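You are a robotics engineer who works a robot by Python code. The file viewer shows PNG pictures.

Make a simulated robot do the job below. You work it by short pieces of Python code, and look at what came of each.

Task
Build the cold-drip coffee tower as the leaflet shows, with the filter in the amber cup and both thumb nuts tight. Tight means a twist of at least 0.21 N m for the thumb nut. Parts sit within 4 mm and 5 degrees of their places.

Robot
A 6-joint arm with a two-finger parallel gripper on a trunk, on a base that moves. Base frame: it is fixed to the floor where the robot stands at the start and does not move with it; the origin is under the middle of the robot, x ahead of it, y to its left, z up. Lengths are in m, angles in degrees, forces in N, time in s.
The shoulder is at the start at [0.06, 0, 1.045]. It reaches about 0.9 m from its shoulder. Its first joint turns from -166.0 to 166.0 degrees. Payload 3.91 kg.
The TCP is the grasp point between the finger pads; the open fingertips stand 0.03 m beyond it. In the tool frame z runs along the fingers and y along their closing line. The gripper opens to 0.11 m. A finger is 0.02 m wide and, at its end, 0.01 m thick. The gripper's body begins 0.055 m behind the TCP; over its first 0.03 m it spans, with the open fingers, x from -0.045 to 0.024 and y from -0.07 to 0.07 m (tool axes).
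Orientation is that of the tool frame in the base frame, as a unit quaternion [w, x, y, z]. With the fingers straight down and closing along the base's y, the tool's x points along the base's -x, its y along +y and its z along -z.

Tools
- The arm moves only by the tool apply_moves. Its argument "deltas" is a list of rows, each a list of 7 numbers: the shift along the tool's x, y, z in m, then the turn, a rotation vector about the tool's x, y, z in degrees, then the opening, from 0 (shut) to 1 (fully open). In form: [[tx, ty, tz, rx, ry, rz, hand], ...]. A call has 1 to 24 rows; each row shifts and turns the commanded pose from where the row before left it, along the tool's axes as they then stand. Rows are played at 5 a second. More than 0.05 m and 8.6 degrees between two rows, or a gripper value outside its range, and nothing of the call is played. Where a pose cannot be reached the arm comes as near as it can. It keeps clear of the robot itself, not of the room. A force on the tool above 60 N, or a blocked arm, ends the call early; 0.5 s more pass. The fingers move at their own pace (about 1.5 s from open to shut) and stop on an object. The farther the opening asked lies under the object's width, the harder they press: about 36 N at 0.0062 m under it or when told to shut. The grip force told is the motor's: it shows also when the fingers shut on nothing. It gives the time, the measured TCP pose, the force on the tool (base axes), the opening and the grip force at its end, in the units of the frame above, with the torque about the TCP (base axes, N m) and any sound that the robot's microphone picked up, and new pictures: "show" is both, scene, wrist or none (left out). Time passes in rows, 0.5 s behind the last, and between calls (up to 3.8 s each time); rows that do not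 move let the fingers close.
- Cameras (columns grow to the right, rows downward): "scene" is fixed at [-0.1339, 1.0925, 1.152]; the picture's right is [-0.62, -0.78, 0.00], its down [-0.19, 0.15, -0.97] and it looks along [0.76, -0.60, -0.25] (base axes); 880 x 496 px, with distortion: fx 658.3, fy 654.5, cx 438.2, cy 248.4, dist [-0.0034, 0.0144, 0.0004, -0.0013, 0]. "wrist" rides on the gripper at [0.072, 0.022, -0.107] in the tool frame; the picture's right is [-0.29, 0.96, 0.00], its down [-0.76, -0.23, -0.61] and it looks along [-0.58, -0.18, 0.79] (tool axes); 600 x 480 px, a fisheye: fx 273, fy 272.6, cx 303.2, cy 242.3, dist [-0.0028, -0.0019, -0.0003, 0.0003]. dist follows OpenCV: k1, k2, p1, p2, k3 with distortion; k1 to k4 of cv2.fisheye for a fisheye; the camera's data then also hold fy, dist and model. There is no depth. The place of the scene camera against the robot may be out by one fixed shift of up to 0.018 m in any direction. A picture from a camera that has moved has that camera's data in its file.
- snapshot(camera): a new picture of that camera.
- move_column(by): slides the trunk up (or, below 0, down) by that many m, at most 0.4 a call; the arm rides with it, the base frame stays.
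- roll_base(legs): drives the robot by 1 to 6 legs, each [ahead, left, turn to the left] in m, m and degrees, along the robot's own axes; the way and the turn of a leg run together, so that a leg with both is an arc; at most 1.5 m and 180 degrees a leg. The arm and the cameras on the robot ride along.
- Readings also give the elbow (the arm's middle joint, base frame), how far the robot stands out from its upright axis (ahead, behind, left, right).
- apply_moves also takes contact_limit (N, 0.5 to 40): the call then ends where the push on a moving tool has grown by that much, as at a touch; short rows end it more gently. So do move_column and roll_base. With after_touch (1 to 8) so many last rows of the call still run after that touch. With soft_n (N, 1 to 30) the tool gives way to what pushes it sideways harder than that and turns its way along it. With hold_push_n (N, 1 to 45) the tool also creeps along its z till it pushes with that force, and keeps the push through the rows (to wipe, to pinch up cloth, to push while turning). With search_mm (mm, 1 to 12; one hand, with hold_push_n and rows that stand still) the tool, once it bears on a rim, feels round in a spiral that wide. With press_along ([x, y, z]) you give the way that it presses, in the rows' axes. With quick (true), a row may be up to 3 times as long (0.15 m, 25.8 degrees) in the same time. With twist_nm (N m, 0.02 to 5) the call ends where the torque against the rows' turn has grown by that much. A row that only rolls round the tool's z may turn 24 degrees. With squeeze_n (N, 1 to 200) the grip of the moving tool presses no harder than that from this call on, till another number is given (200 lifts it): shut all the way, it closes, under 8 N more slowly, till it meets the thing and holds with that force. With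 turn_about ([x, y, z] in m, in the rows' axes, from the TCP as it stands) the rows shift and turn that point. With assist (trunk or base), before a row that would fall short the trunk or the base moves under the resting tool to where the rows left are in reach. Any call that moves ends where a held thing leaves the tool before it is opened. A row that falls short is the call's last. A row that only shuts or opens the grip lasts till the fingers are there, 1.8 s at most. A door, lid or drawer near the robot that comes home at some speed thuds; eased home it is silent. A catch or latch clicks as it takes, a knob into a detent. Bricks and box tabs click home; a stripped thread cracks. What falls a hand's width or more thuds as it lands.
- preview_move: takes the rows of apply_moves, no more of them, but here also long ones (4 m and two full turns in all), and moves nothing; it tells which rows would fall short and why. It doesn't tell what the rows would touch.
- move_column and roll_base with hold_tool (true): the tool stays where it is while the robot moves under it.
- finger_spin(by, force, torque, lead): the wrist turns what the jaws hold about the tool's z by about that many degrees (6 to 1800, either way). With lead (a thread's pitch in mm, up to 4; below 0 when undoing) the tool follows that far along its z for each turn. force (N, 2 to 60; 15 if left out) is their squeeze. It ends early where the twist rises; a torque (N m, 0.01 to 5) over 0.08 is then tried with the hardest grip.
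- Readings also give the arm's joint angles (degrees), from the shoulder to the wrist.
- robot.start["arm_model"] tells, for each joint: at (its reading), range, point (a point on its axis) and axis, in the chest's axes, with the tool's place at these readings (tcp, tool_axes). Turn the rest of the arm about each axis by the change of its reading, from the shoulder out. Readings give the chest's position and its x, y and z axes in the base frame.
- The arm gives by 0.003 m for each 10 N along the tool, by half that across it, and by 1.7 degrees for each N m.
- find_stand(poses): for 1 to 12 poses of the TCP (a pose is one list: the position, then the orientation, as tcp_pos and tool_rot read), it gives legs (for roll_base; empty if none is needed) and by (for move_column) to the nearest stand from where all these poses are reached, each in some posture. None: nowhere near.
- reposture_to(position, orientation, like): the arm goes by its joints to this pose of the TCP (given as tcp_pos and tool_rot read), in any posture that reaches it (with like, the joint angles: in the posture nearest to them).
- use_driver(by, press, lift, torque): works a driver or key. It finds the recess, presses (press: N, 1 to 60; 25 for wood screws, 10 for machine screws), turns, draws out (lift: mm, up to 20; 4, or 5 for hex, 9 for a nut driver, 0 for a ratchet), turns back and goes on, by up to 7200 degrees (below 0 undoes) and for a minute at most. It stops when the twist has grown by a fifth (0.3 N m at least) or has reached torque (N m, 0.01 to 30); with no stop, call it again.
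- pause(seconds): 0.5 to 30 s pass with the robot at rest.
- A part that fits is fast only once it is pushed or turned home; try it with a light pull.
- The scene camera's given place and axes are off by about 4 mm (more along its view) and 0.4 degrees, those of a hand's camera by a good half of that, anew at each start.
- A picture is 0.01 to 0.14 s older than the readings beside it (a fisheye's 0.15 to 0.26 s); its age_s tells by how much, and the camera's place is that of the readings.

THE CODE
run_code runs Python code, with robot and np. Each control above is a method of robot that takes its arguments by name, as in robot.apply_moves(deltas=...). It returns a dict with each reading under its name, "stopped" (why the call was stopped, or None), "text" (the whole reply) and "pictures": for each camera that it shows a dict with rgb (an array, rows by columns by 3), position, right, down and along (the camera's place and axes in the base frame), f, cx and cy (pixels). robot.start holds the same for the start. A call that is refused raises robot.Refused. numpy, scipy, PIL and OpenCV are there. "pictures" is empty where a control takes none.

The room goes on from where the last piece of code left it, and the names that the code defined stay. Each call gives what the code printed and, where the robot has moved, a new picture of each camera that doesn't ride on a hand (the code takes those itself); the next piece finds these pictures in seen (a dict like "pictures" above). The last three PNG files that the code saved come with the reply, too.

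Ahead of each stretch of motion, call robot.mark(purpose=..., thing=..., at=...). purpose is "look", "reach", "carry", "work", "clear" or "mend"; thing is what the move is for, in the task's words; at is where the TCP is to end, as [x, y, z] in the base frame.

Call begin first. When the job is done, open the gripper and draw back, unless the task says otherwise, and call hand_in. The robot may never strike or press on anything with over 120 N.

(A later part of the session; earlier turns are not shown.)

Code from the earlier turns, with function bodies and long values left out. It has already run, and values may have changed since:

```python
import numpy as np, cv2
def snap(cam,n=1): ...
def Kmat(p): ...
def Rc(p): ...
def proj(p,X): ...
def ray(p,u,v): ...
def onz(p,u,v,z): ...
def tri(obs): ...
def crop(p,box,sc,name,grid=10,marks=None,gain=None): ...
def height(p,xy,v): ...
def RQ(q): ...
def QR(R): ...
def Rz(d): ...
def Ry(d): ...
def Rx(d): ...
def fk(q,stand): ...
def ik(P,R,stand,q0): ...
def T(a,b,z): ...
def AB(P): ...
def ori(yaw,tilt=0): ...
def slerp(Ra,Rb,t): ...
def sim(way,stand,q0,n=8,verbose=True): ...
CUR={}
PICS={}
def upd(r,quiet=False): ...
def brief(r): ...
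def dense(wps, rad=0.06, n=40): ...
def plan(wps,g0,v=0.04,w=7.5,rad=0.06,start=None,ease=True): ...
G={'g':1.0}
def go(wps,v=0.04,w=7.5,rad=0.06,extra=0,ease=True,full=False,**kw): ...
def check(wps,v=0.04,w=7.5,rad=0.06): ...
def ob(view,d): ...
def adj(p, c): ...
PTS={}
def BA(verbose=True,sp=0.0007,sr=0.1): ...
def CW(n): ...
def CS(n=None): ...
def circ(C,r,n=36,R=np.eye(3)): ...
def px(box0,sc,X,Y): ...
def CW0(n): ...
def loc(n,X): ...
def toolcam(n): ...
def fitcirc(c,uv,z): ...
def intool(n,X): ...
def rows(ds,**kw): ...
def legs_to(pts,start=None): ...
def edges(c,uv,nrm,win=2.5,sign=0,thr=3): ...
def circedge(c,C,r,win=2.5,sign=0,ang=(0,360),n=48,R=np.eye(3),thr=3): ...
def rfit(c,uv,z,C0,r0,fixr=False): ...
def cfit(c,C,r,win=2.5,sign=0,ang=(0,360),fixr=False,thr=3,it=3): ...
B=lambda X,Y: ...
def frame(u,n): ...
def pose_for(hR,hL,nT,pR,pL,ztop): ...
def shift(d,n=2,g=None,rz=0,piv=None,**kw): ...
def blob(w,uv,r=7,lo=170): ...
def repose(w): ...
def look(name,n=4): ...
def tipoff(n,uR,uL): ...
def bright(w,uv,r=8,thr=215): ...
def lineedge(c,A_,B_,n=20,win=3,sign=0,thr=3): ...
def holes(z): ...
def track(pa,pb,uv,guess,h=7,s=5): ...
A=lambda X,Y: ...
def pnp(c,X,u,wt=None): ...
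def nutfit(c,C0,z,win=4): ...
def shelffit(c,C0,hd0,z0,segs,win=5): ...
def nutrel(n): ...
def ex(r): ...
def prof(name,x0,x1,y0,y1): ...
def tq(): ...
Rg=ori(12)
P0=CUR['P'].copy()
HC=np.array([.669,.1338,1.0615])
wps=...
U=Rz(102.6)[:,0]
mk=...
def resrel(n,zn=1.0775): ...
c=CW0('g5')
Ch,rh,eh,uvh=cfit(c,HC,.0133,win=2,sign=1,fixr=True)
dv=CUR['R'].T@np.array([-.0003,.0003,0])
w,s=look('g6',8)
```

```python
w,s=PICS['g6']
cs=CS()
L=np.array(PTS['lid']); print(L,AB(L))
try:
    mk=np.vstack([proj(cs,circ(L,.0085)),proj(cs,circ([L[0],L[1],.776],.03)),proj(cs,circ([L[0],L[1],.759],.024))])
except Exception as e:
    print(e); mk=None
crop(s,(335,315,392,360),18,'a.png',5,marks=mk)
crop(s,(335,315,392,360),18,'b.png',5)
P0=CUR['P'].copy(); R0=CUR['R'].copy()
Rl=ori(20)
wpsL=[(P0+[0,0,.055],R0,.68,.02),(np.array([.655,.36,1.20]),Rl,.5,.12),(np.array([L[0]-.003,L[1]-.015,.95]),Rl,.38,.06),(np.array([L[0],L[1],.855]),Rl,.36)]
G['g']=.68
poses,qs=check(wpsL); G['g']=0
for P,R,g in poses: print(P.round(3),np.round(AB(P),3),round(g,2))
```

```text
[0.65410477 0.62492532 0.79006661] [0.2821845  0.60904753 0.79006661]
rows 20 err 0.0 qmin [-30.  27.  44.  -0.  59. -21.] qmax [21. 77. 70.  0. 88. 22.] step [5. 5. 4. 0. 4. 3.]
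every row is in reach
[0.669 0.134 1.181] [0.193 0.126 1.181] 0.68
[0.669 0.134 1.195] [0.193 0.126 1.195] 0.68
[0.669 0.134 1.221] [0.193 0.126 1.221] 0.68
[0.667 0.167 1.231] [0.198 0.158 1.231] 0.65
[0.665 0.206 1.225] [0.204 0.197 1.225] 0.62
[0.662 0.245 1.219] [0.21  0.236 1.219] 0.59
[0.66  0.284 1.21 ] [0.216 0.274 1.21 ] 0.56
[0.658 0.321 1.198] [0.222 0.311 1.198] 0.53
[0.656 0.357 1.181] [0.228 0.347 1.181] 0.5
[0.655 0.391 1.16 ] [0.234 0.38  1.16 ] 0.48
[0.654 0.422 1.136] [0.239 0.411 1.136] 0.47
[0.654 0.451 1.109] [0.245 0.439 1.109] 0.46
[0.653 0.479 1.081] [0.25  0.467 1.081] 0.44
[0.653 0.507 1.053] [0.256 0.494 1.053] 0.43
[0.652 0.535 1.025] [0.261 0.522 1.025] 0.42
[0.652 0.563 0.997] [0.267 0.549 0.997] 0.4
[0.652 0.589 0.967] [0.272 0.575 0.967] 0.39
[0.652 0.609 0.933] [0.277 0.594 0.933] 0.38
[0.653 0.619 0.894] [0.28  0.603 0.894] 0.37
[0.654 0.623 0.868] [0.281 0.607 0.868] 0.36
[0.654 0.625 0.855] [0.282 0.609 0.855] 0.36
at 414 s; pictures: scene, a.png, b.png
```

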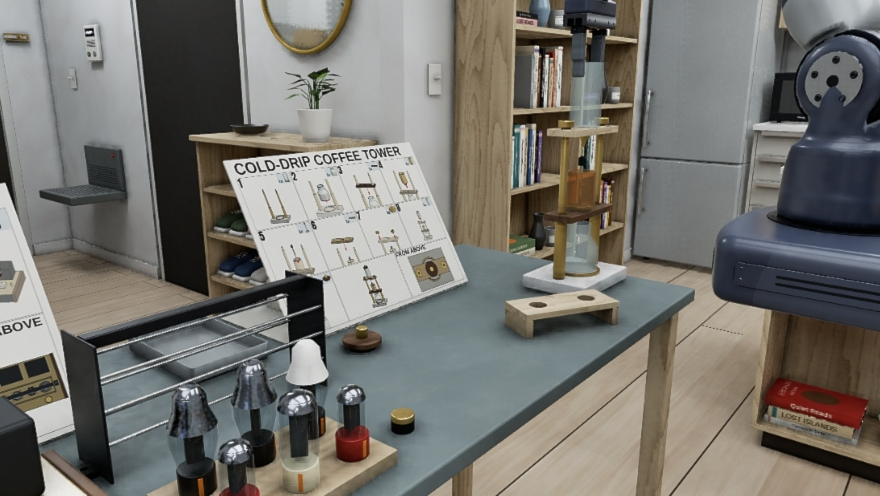

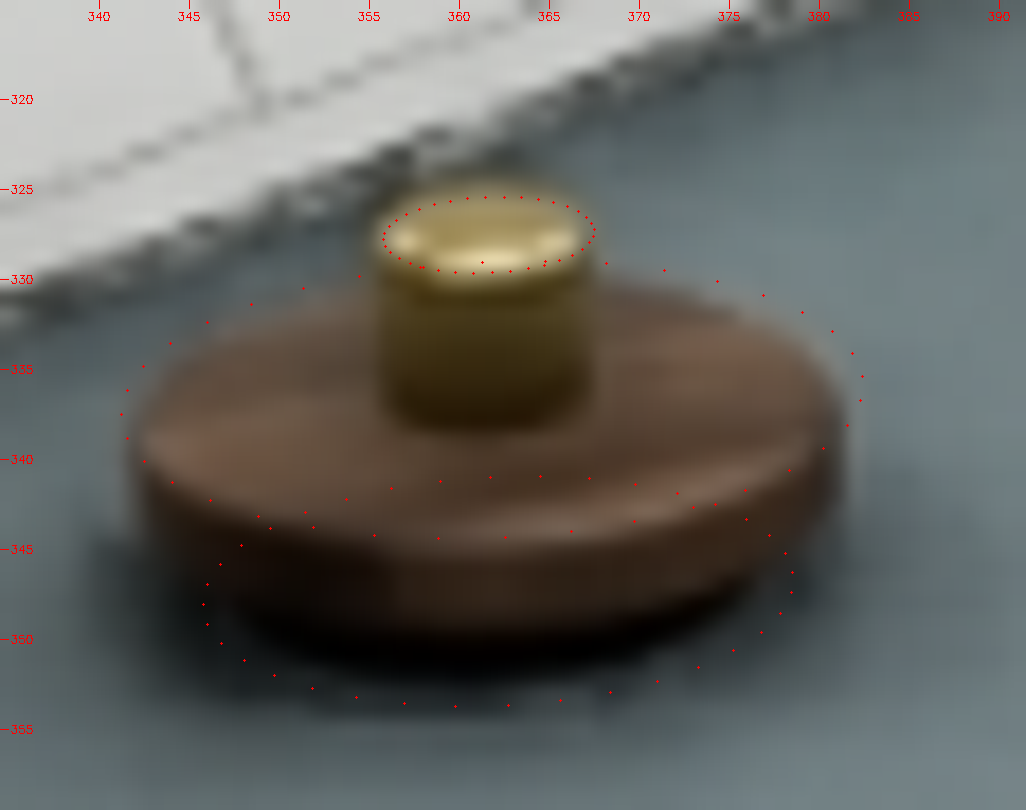

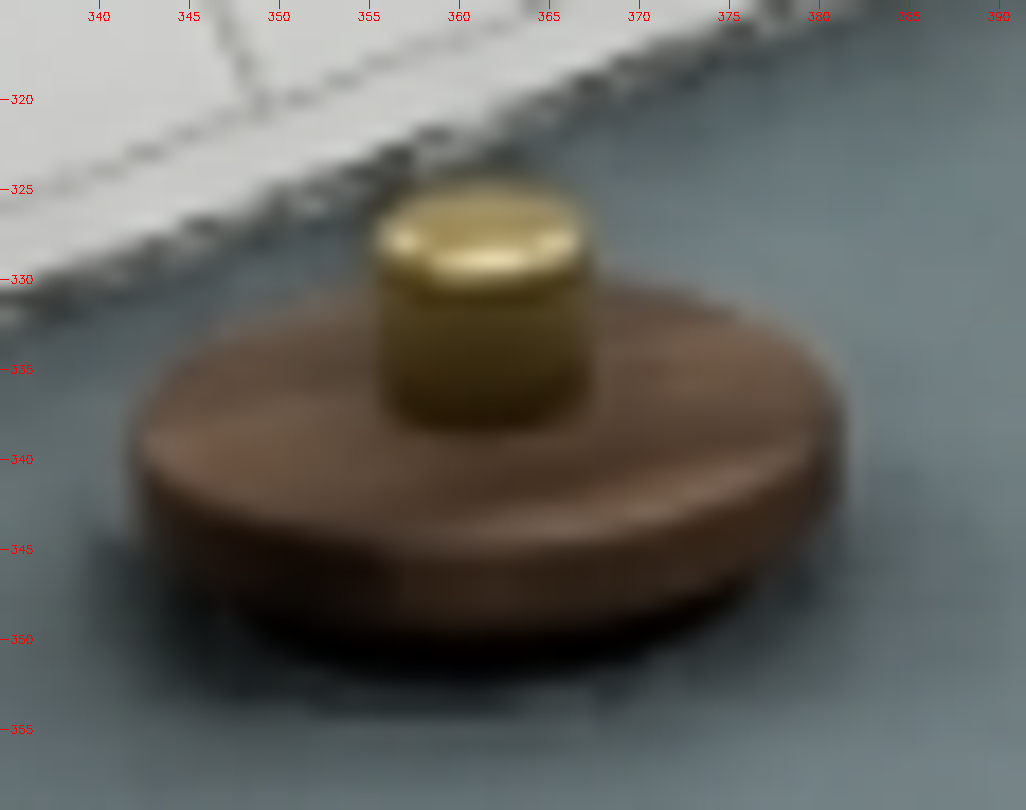

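```python
robot.mark(purpose='clear',thing='glass reservoir',at=[.669,.134,1.24])
r=rows([[0,0,0,0,0,0,.68]])
robot.mark(purpose='reach',thing='lid',at=[float(L[0]),float(L[1]),0.809])
wpsL[0]=(P0+[0,0,.062],R0,.68,.02); wpsL[1]=(np.array([.655,.36,1.21]),Rl,.5,.12)
r=go(wpsL,extra=2)
w,s=look('l1',8); c=CW0('l1')
Ck,rk,ek,uvk=cfit(c,L,.0085,win=5,sign=-1); print(Ck.round(4),rk,ek,'rel',(c['R'].T@(Ck-c['P'])).round(4))
Cl,rl,el,uvl=cfit(c,[L[0],L[1],.7755],.029,win=5,sign=1); print(Cl.round(4),rl,el,'rel',(c['R'].T@(Cl-c['P'])).round(4))
crop(w,(220,110,390,260),6,'a.png',10,marks=np.vstack([uvk,uvl]))
crop(s,(300,200,440,360),6,'c.png',10)
```

```text
t 414.8 stop: None P [0.6685, 0.1314, 1.1809] q [-0.002, -0.104, 0.995, 0.002] F [-0.2, 0.6, -0.3] T [0.01, 0.0, -0.04] w 0.0747 g 0.0 j [21.3, 29.8, 0.0, 70.5, 0.1, 80.0, -20.9]
['mean force: [-0.12, 0.15, -0.2]', "joints allow a turn about the tool's z of: [190.0, -150.0]"]
t 420.0 stop: None P [0.6538, 0.6246, 0.8517] q [0.0, -0.174, 0.985, -0.002] F [-0.2, 0.1, 0.3] T [-0.01, 0.0, 0.02] w 0.0407 g 0.1 j [-29.9, 76.9, 0.0, 44.1, -0.1, 59.1, 22.3]
['mean force: [-0.11, 0.23, -0.03]', "joints allow a turn about the tool's z of: [150.0, -190.0]"]
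[0.6546 0.6256 0.7901] 0.008294150252353732 0.16167200348582345 rel [-0.0009  0.0004  0.0614]
[0.6526 0.6255 0.7755] 0.029020148348786825 0.240578290615346 rel [0.001  0.0011 0.076 ]
at 420 s; pictures: scene, a.png, c.png
```

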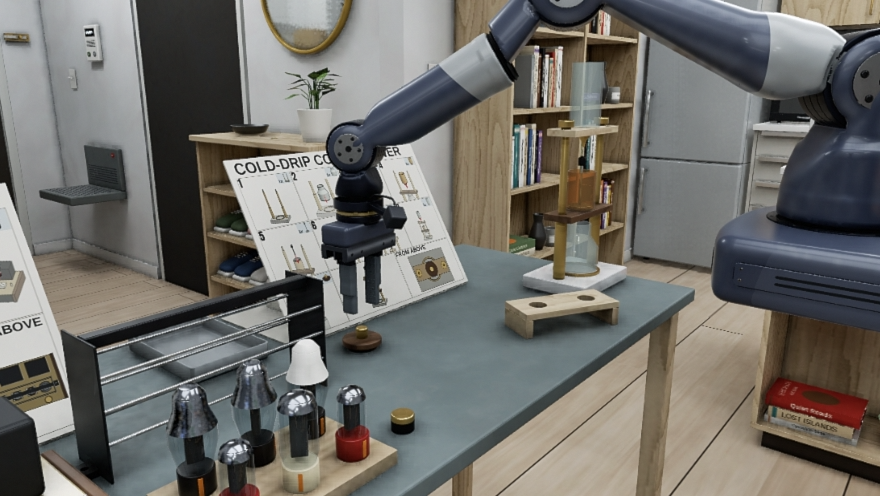

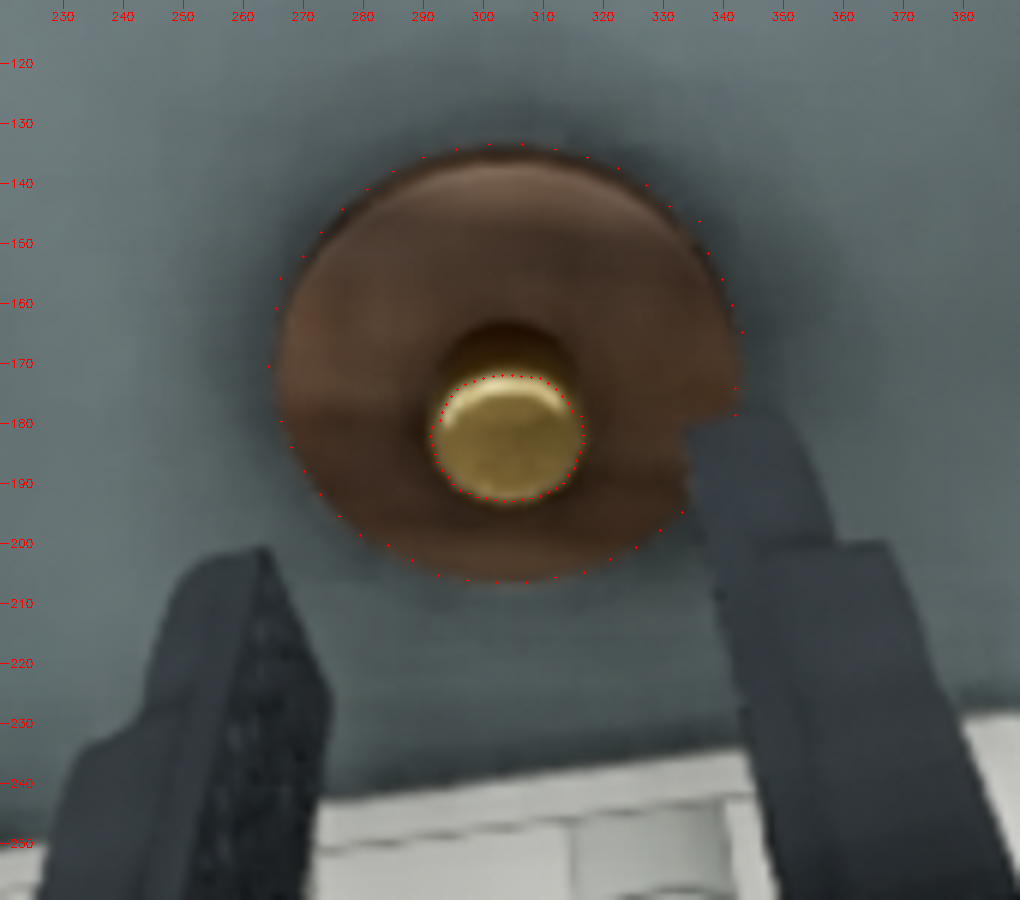

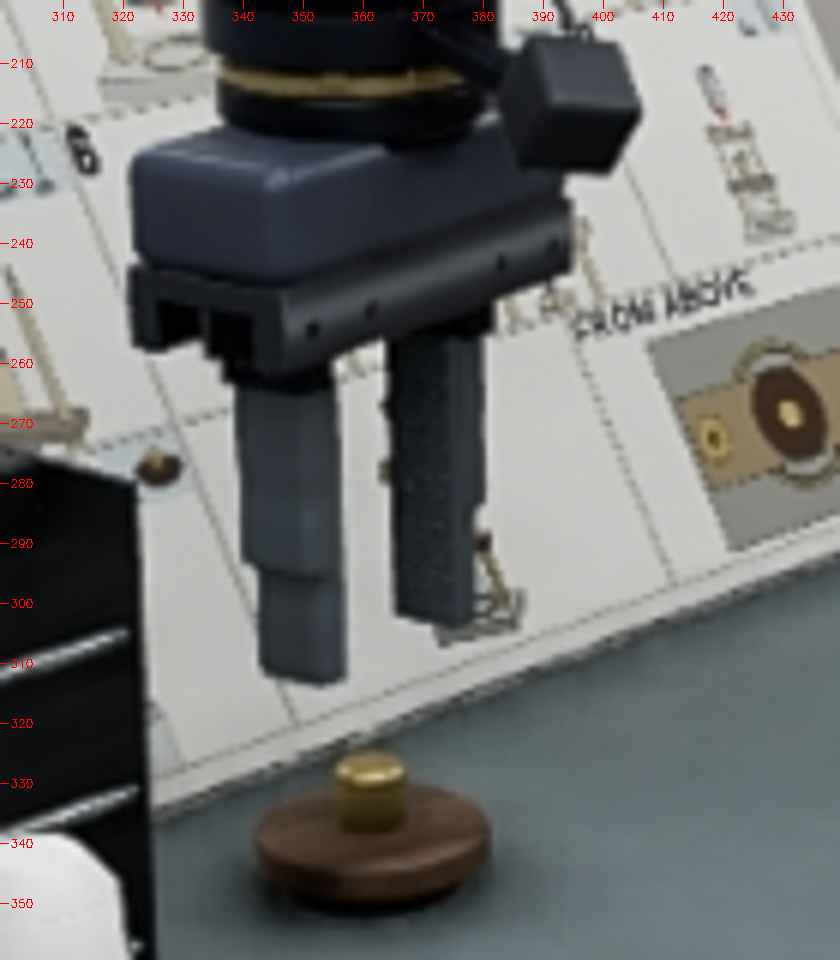

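```python
dv=np.array([-.0004,.0003,.043])
ks=[.14,.26,.28,.18,.09,.05,0,0]
gs=[.36,.35,.33,.31,.29,.27,.27,.27]
r=rows([[*(dv*k),0,0,0,g] for k,g in zip(ks,gs)])
w,s=look('l2',8); c=CW0('l2')
Ck,rk,ek,uvk=cfit(c,Ck,.0083,win=5,sign=-1); print(Ck.round(4),rk,ek,'rel',(c['R'].T@(Ck-c['P'])).round(4))
crop(w,(220,120,390,270),6,'a.png',10,marks=uvk)
crop(s,(330,290,400,360),13,'c.png',10)
```

```text
t 422.1 stop: None P [0.6555, 0.6288, 0.8106] q [-0.001, -0.174, 0.985, -0.003] F [-0.2, 0.0, -0.3] T [-0.02, -0.02, 0.01] w 0.0292 g 0.0 j [-30.0, 82.4, 0.0, 40.3, -0.2, 57.5, 22.4]
['mean force: [0.28, -0.04, -0.14]', "joints allow a turn about the tool's z of: [150.0, -190.0]"]
[0.656  0.6266 0.7901] 0.00817745771863989 0.10977624443773461 rel [ 0.0013 -0.0012  0.019 ]
at 422 s; pictures: scene, a.png, c.png
```

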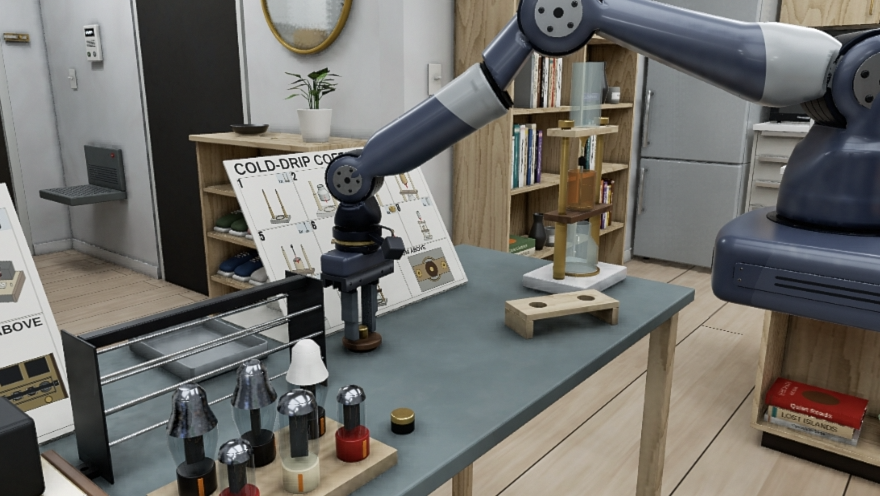

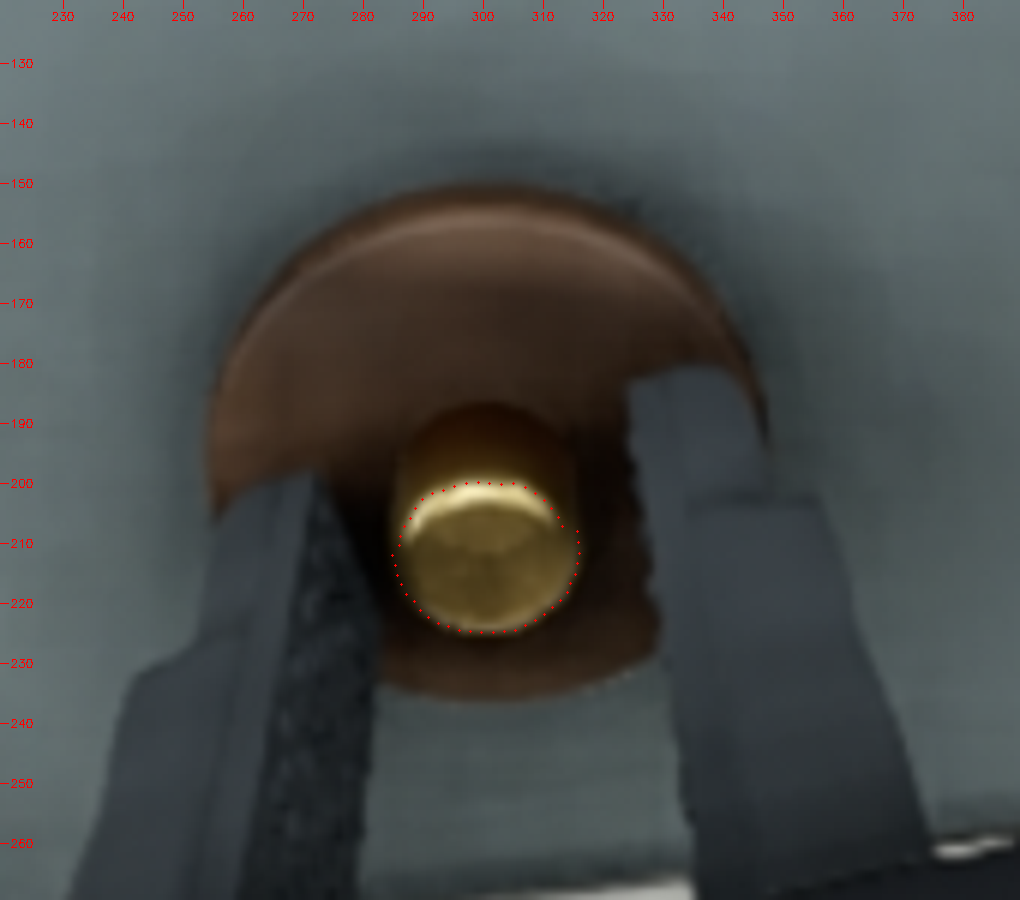

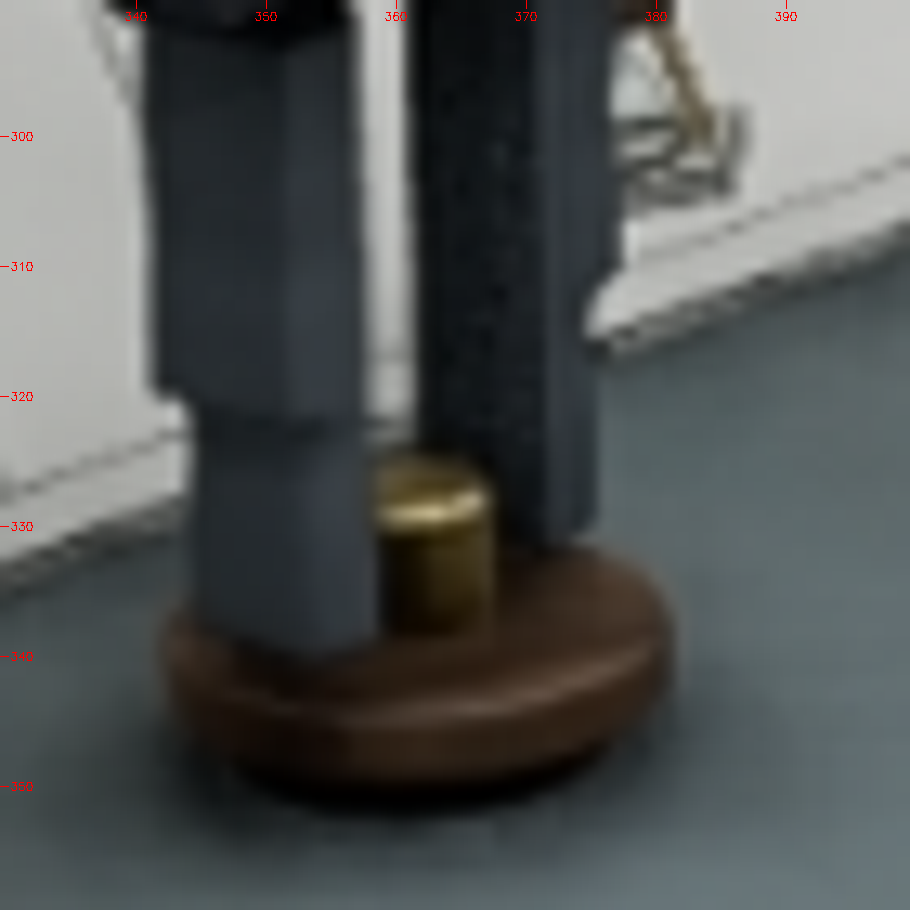

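```python
r=rows([[.0005,-.0006,0,0,0,0,.22],[0,0,0,0,0,0,0],[0,0,0,0,0,0,0]],squeeze_n=25)
w,s=look('l3',8); c=CW0('l3')
Ck,rk,ek,uvk=cfit(c,Ck,.0083,win=4,sign=-1); kT=c['R'].T@(Ck-c['P']); print(Ck.round(4),rk,ek,'rel',kT.round(4))
crop(w,(220,120,390,270),6,'a.png',10,marks=uvk)
P0=CUR['P'].copy(); R0=CUR['R'].copy()
c6=CW0('g6'); RIM,rr,e,uv=cfit(c6,c6['P']+c6['R']@[0,0,.006],.028,win=4,sign=-1); print('rim',RIM,rr,e)
RIM=np.array([.6692,.1338,1.1745])
wpsR=[(P0+[-.002,-.005,.15],R0,0,.08),(np.array([.655,.34,1.27]),ori(15),0,.12),(np.array([RIM[0],RIM[1],1.262]),Rg,0,.012),(np.array([RIM[0],RIM[1],1.245]),Rg,0)]
poses,qs=check(wpsR)
for P,R,g in poses: print(P.round(3),np.round(AB(P),3),round(g,2))
```

```text
t 423.5 stop: None P [0.6554, 0.6263, 0.8096] q [0.001, -0.174, 0.985, -0.001] F [0.1, -0.1, 0.5] T [0.06, 0.03, -0.01] w 0.0164 g 20.5 j [-29.9, 82.1, 0.0, 41.1, -0.2, 56.7, 22.3]
['mean force: [0.33, -0.06, 0.46]', "joints allow a turn about the tool's z of: [150.0, -190.0]"]
[0.6539 0.6253 0.7901] 0.00810644071594804 0.11152098841158385 rel [ 0.0011 -0.0002  0.0183]
rim [0.66974726 0.13320291 1.1754161 ] 0.028097119579502203 0.10204430510643916
rows 22 err 0.0 qmin [-30.  26.  41.  -0.  57. -21.] qmax [21. 82. 65. -0. 92. 23.] step [5. 5. 3. 0. 3. 4.]
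every row is in reach
[0.655 0.626 0.808] [0.283 0.61  0.808] 0.0
[0.655 0.626 0.821] [0.283 0.61  0.821] 0.0
[0.654 0.625 0.847] [0.282 0.609 0.847] 0.0
[0.654 0.623 0.885] [0.282 0.608 0.885] 0.0
[0.653 0.618 0.923] [0.28  0.603 0.923] 0.0
[0.653 0.606 0.96 ] [0.277 0.591 0.96 ] 0.0
[0.653 0.587 0.993] [0.273 0.572 0.993] 0.0
[0.653 0.563 1.023] [0.268 0.548 1.023] 0.0
[0.653 0.537 1.052] [0.263 0.523 1.052] 0.0
[0.654 0.511 1.08 ] [0.258 0.498 1.08 ] 0.0
[0.654 0.485 1.109] [0.252 0.473 1.109] 0.0
[0.654 0.46  1.137] [0.247 0.447 1.137] 0.0
[0.654 0.434 1.166] [0.242 0.422 1.166] 0.0
[0.655 0.408 1.194] [0.237 0.397 1.194] 0.0
[0.655 0.379 1.22 ] [0.231 0.368 1.22 ] 0.0
[0.656 0.347 1.241] [0.225 0.337 1.241] 0.0
[0.658 0.311 1.256] [0.219 0.302 1.256] 0.0
[0.66  0.274 1.264] [0.213 0.265 1.264] 0.0
[0.662 0.236 1.266] [0.208 0.227 1.266] 0.0
[0.665 0.197 1.264] [0.202 0.189 1.264] 0.0
[0.667 0.159 1.263] [0.197 0.151 1.263] 0.0
[0.669 0.135 1.258] [0.193 0.127 1.258] 0.0
[0.669 0.134 1.245] [0.193 0.126 1.245] 0.0
at 424 s; pictures: scene, a.png
```

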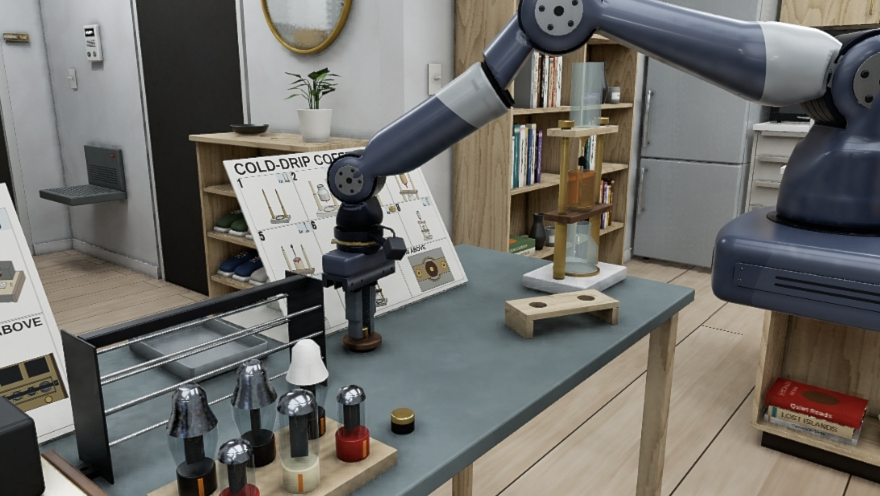

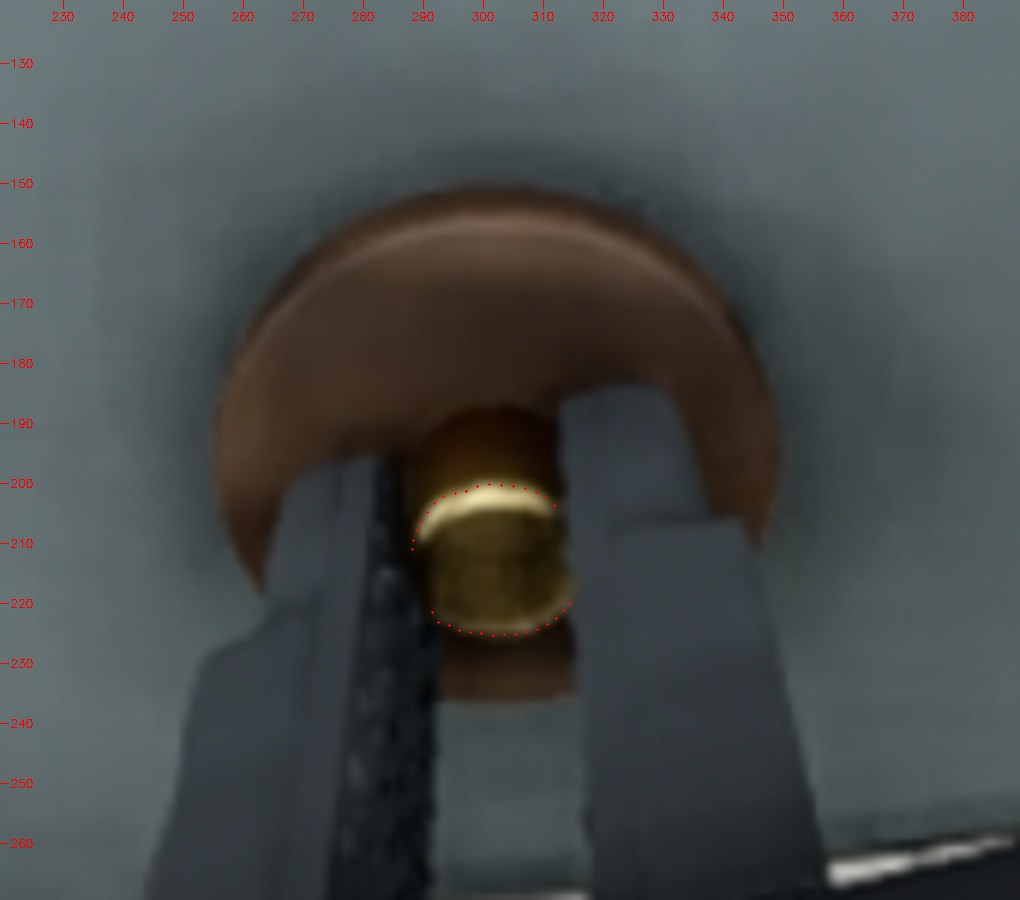

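```python
robot.mark(purpose='carry',thing='lid',at=[.6698,.1338,1.217])
r=go(wpsR,extra=2)
w,s=look('l4',8); c=CW0('l4')
print(c['P'],c['R'][:,2])
mk=np.vstack([proj(c,circ(RIM,.028)),proj(c,circ(HC+U*.0675+[0,0,.0157],.0133)),proj(c,circ(HC-U*.0675+[0,0,.0157],.0133))])
crop(w,(200,90,410,260),5,'a.png',10,marks=mk)
crop(w,(240,110,370,210),8,'b.png',10)
crop(s,(555,10,625,90),12,'c.png',10)
```

```text
t 429.1 stop: None P [0.6696, 0.1344, 1.2466] q [-0.001, -0.106, 0.994, 0.001] F [0.5, 0.0, -1.5] T [0.0, -0.03, 0.01] w 0.0164 g 20.7 j [21.1, 28.1, 0.0, 61.6, 0.1, 90.4, -21.0]
['mean force: [0.07, -0.15, -0.5]', "joints allow a turn about the tool's z of: [190.0, -150.0]"]
[0.67133704 0.13501151 1.24699991] [-0.00175993  0.00237283 -0.99999564]
at 429 s; pictures: scene, a.png, b.png, c.png
```

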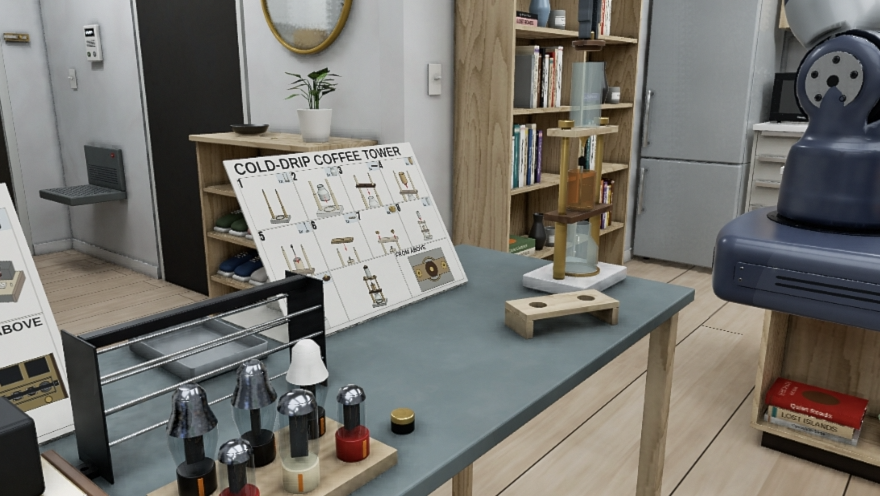

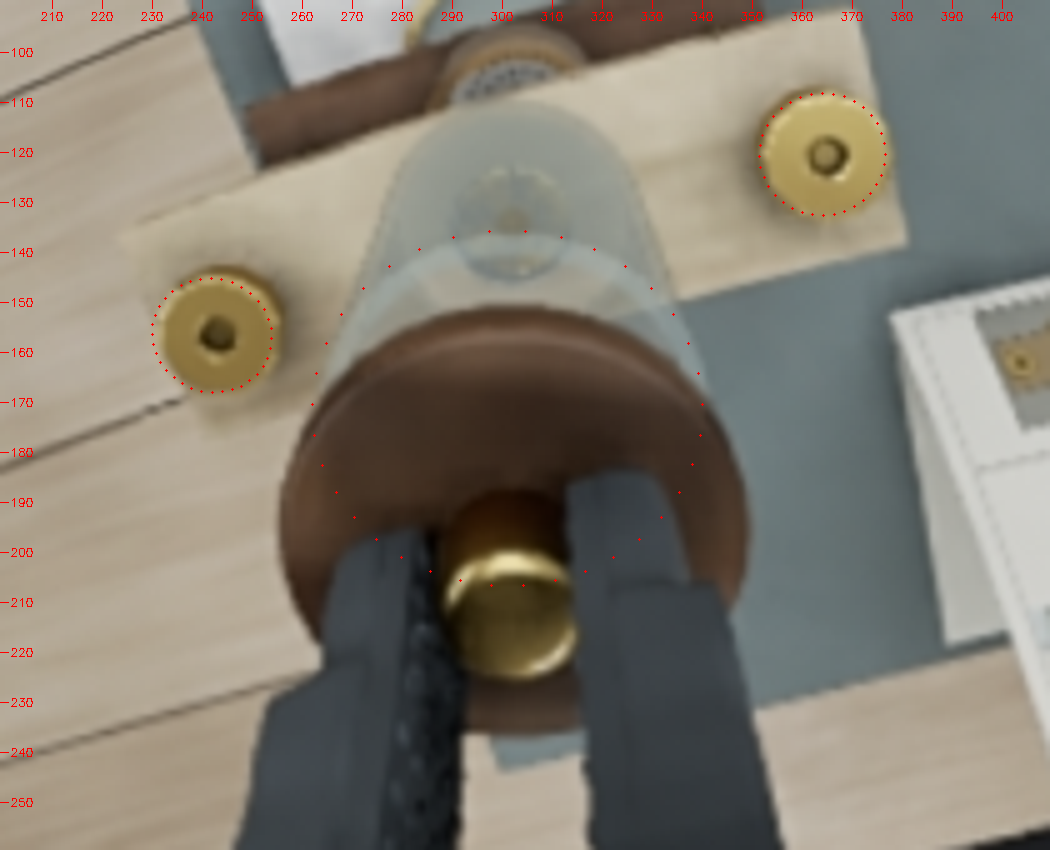

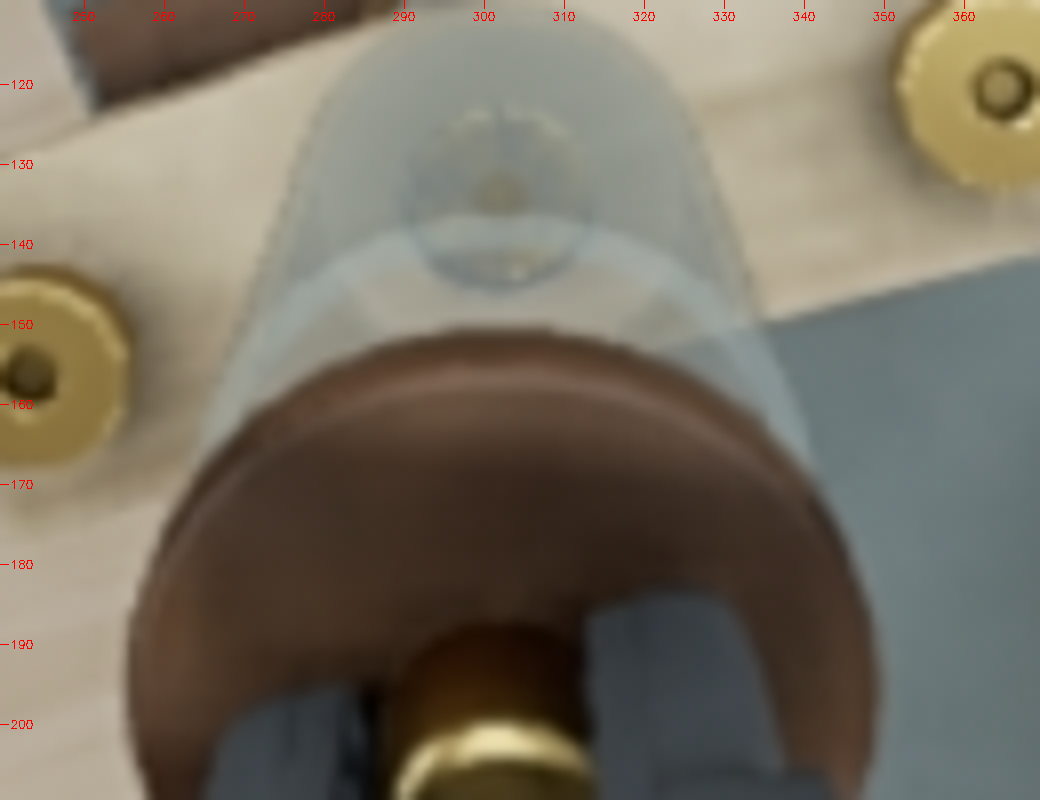

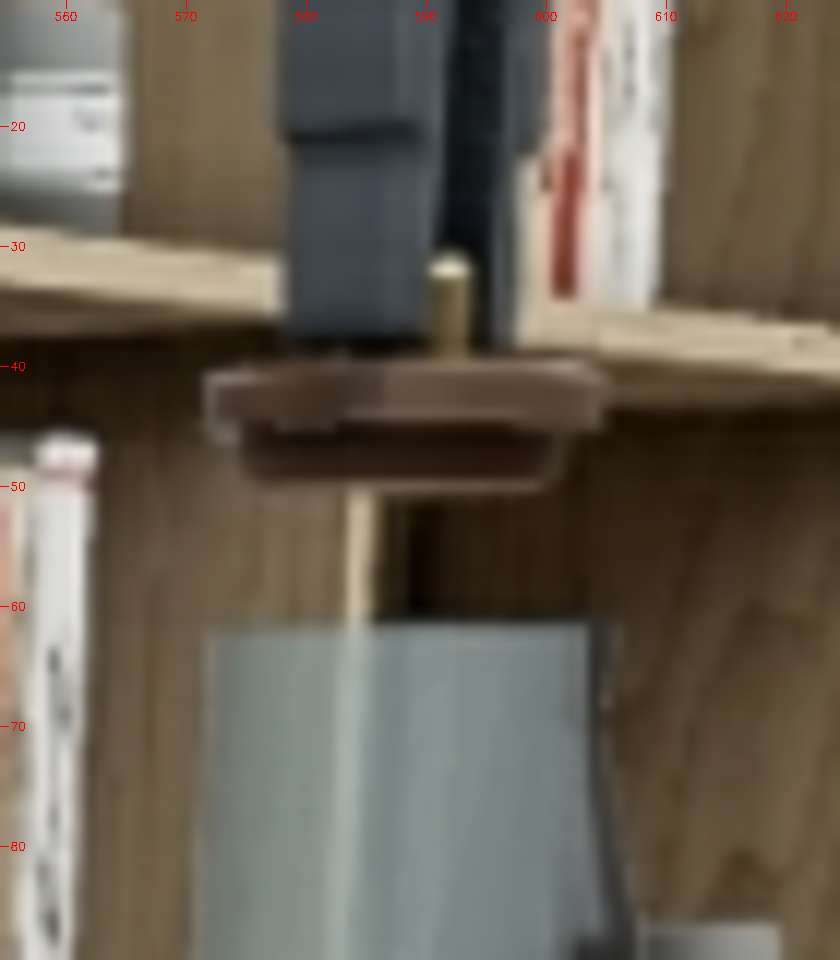

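```python
c=CW0('l4')
axis=c['P']+c['R']@[kT[0],kT[1],.046]
for z in (1.1745,1.176):
    Cr,rr,e,uv=cfit(c,[RIM[0],RIM[1],z],.028,win=2.5,sign=-1,ang=(130,290),fixr=True); print(Cr.round(4),rr,e,'rim-axis',((Cr-axis)[:2]*1e3).round(2))
crop(PICS['l4'][0],(240,110,370,210),8,'b.png',10,marks=uv)
pts=[]
for sg in (1,-1):
    C0=HC+sg*U*.0675; C0[2]=1.0775
    pts.append(cfit(c,C0,.0042,win=2.5,sign=1)[0])
M=(pts[0]+pts[1])/2; print(M,np.linalg.norm(pts[0]-pts[1]),(M-axis)[:2]*1e3)
```

```text
[0.6699 0.1348 1.1745] 0.028 0.08648440357519882 rim-axis [-0.37  0.13]
[0.6695 0.135  1.176 ] 0.028 0.10691370601837759 rim-axis [-0.74  0.27]
[0.66900342 0.1350266  1.0775    ] 0.13416699467332038 [-1.23710562  0.3401984 ]
at 429 s; pictures: b.png
```

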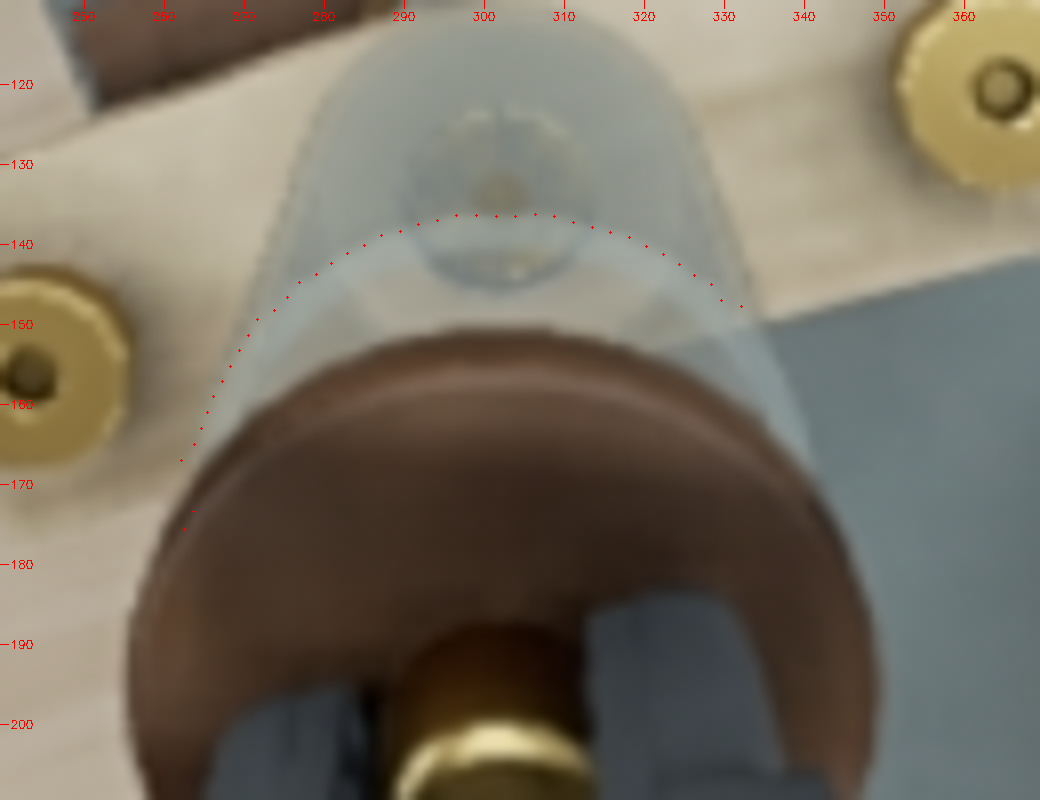

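```python
dv=CUR['R'].T@np.array([-.0003,.0001,0])
r=rows([[dv[0],dv[1],.005,0,0,0,0]]+[[0,0,.005,0,0,0,0]]*3+[[0,0,.003,0,0,0,0]]*2+[[0,0,.0015,0,0,0,0]]*7,contact_limit=3)
w,s=look('l5',8)
crop(w,(200,90,410,260),5,'a.png',10)
crop(s,(555,20,625,100),12,'c.png',10)
```

```text
t 431.6 stop: stopped in row 10: the force on the tool changed by as much as was asked; the commanded pose now lies on the row's line, as far along as the tool got P [0.6669, 0.1327, 1.2183] q [-0.001, -0.106, 0.994, 0.002] F [0.3, 0.6, -0.1] T [0.05, -0.04, 0.03] w 0.0164 g 20.4 j [21.4, 28.4, 0.0, 66.0, 0.2, 85.7, -21.3]
["joints allow a turn about the tool's z of: [190.0, -150.0]", "stopped in row 10: the force on the tool changed by as much as was asked; the commanded pose now lies on the row's line, as far along as the tool got"]
at 432 s; pictures: scene, a.png, c.png
```

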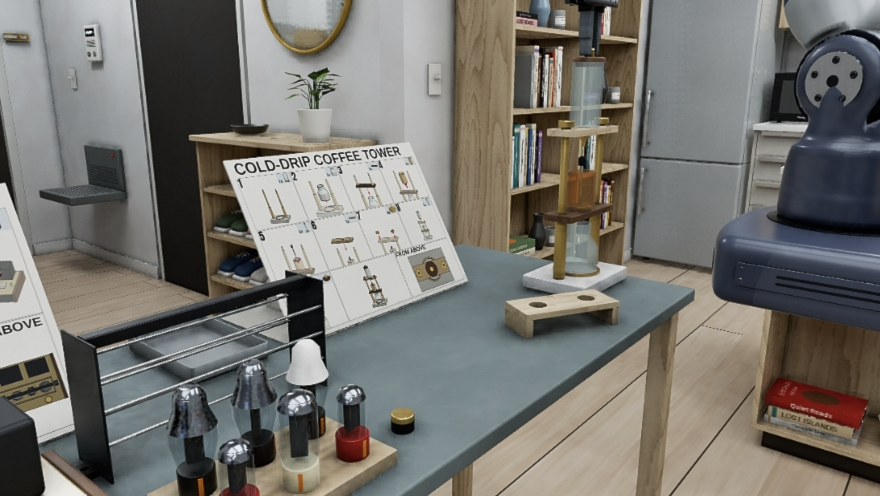

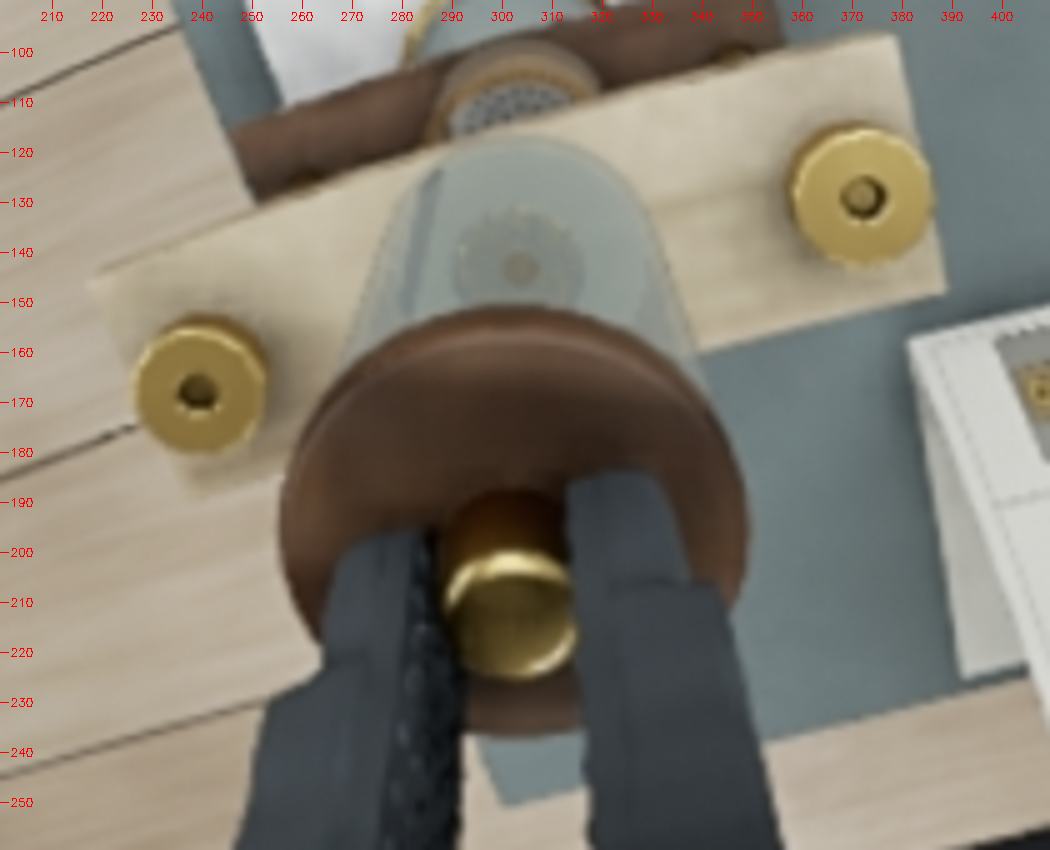

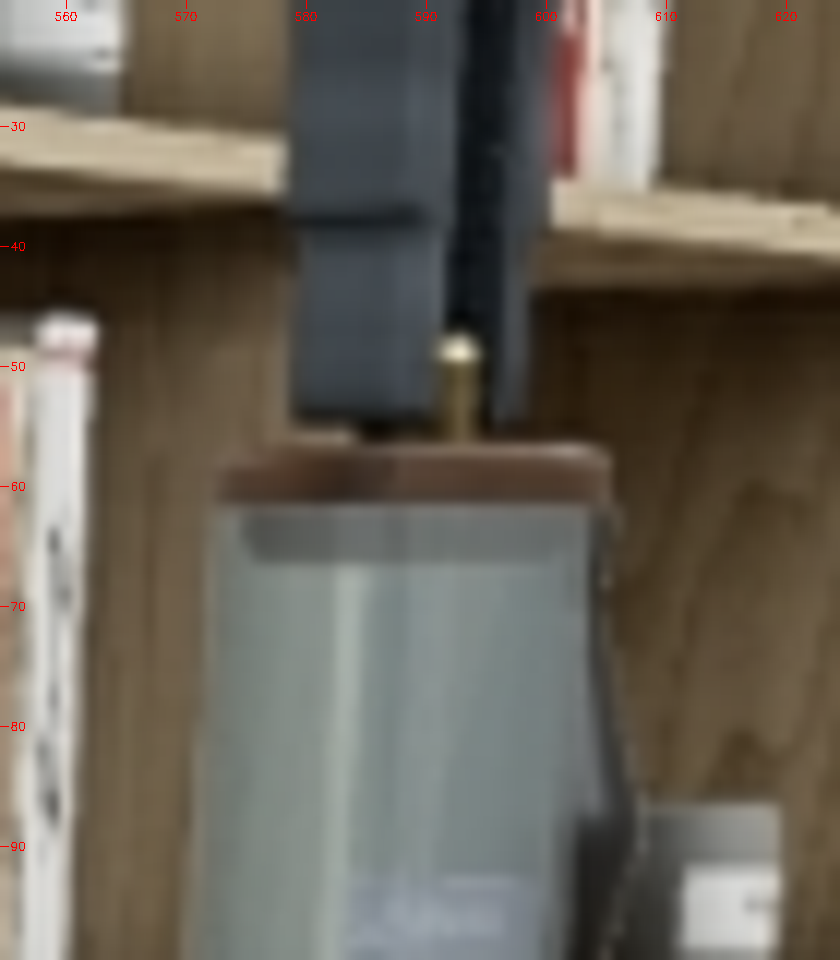

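```python
P0=CUR['P'].copy(); R0=CUR['R'].copy()
Pend=np.array([.49,.095,1.26])
robot.mark(purpose='clear',thing='lid',at=[float(x) for x in Pend])
r=rows([[0,0,0,0,0,0,.36]])
wpsE=[(P0+[0,0,.055],R0,.5,.025),(Pend,Rg,1.0)]
poses,qs=check(wpsE)
r=go(wpsE,extra=2)
w,s=look('fin',10)
crop(w,(170,120,440,330),4,'a.png',20)
crop(s,(500,35,650,345),4,'b.png',10)
crop(s,(215,135,475,345),5,'c.png',20)
```

```text
t 432.2 stop: None P [0.6671, 0.133, 1.2184] q [-0.002, -0.106, 0.994, 0.001] F [0.2, 0.5, 0.0] T [-0.01, 0.0, 0.01] w 0.0393 g 0.0 j [21.3, 28.4, 0.0, 65.9, 0.1, 85.7, -21.2]
['mean force: [-0.02, 0.19, -0.11]', "joints allow a turn about the tool's z of: [190.0, -150.0]"]
rows 8 err 0.0 qmin [ 21.   2.  61.  -0.  86. -33.] qmax [ 33.  28.  91.   0.  92. -21.] step [3. 6. 8. 0. 4. 3.]
every row is in reach
t 434.4 stop: None P [0.4912, 0.0968, 1.2626] q [0.003, -0.103, 0.995, 0.0] F [0.2, -1.2, 1.0] T [0.02, 0.02, 0.0] w 0.1101 g 0.2 j [33.1, 1.8, 0.0, 90.3, 0.1, 87.5, -32.6]
['mean force: [-0.31, 0.07, 0.23]', "joints allow a turn about the tool's z of: [200.0, -140.0]"]
at 434 s; pictures: scene, a.png, b.png, c.png
```

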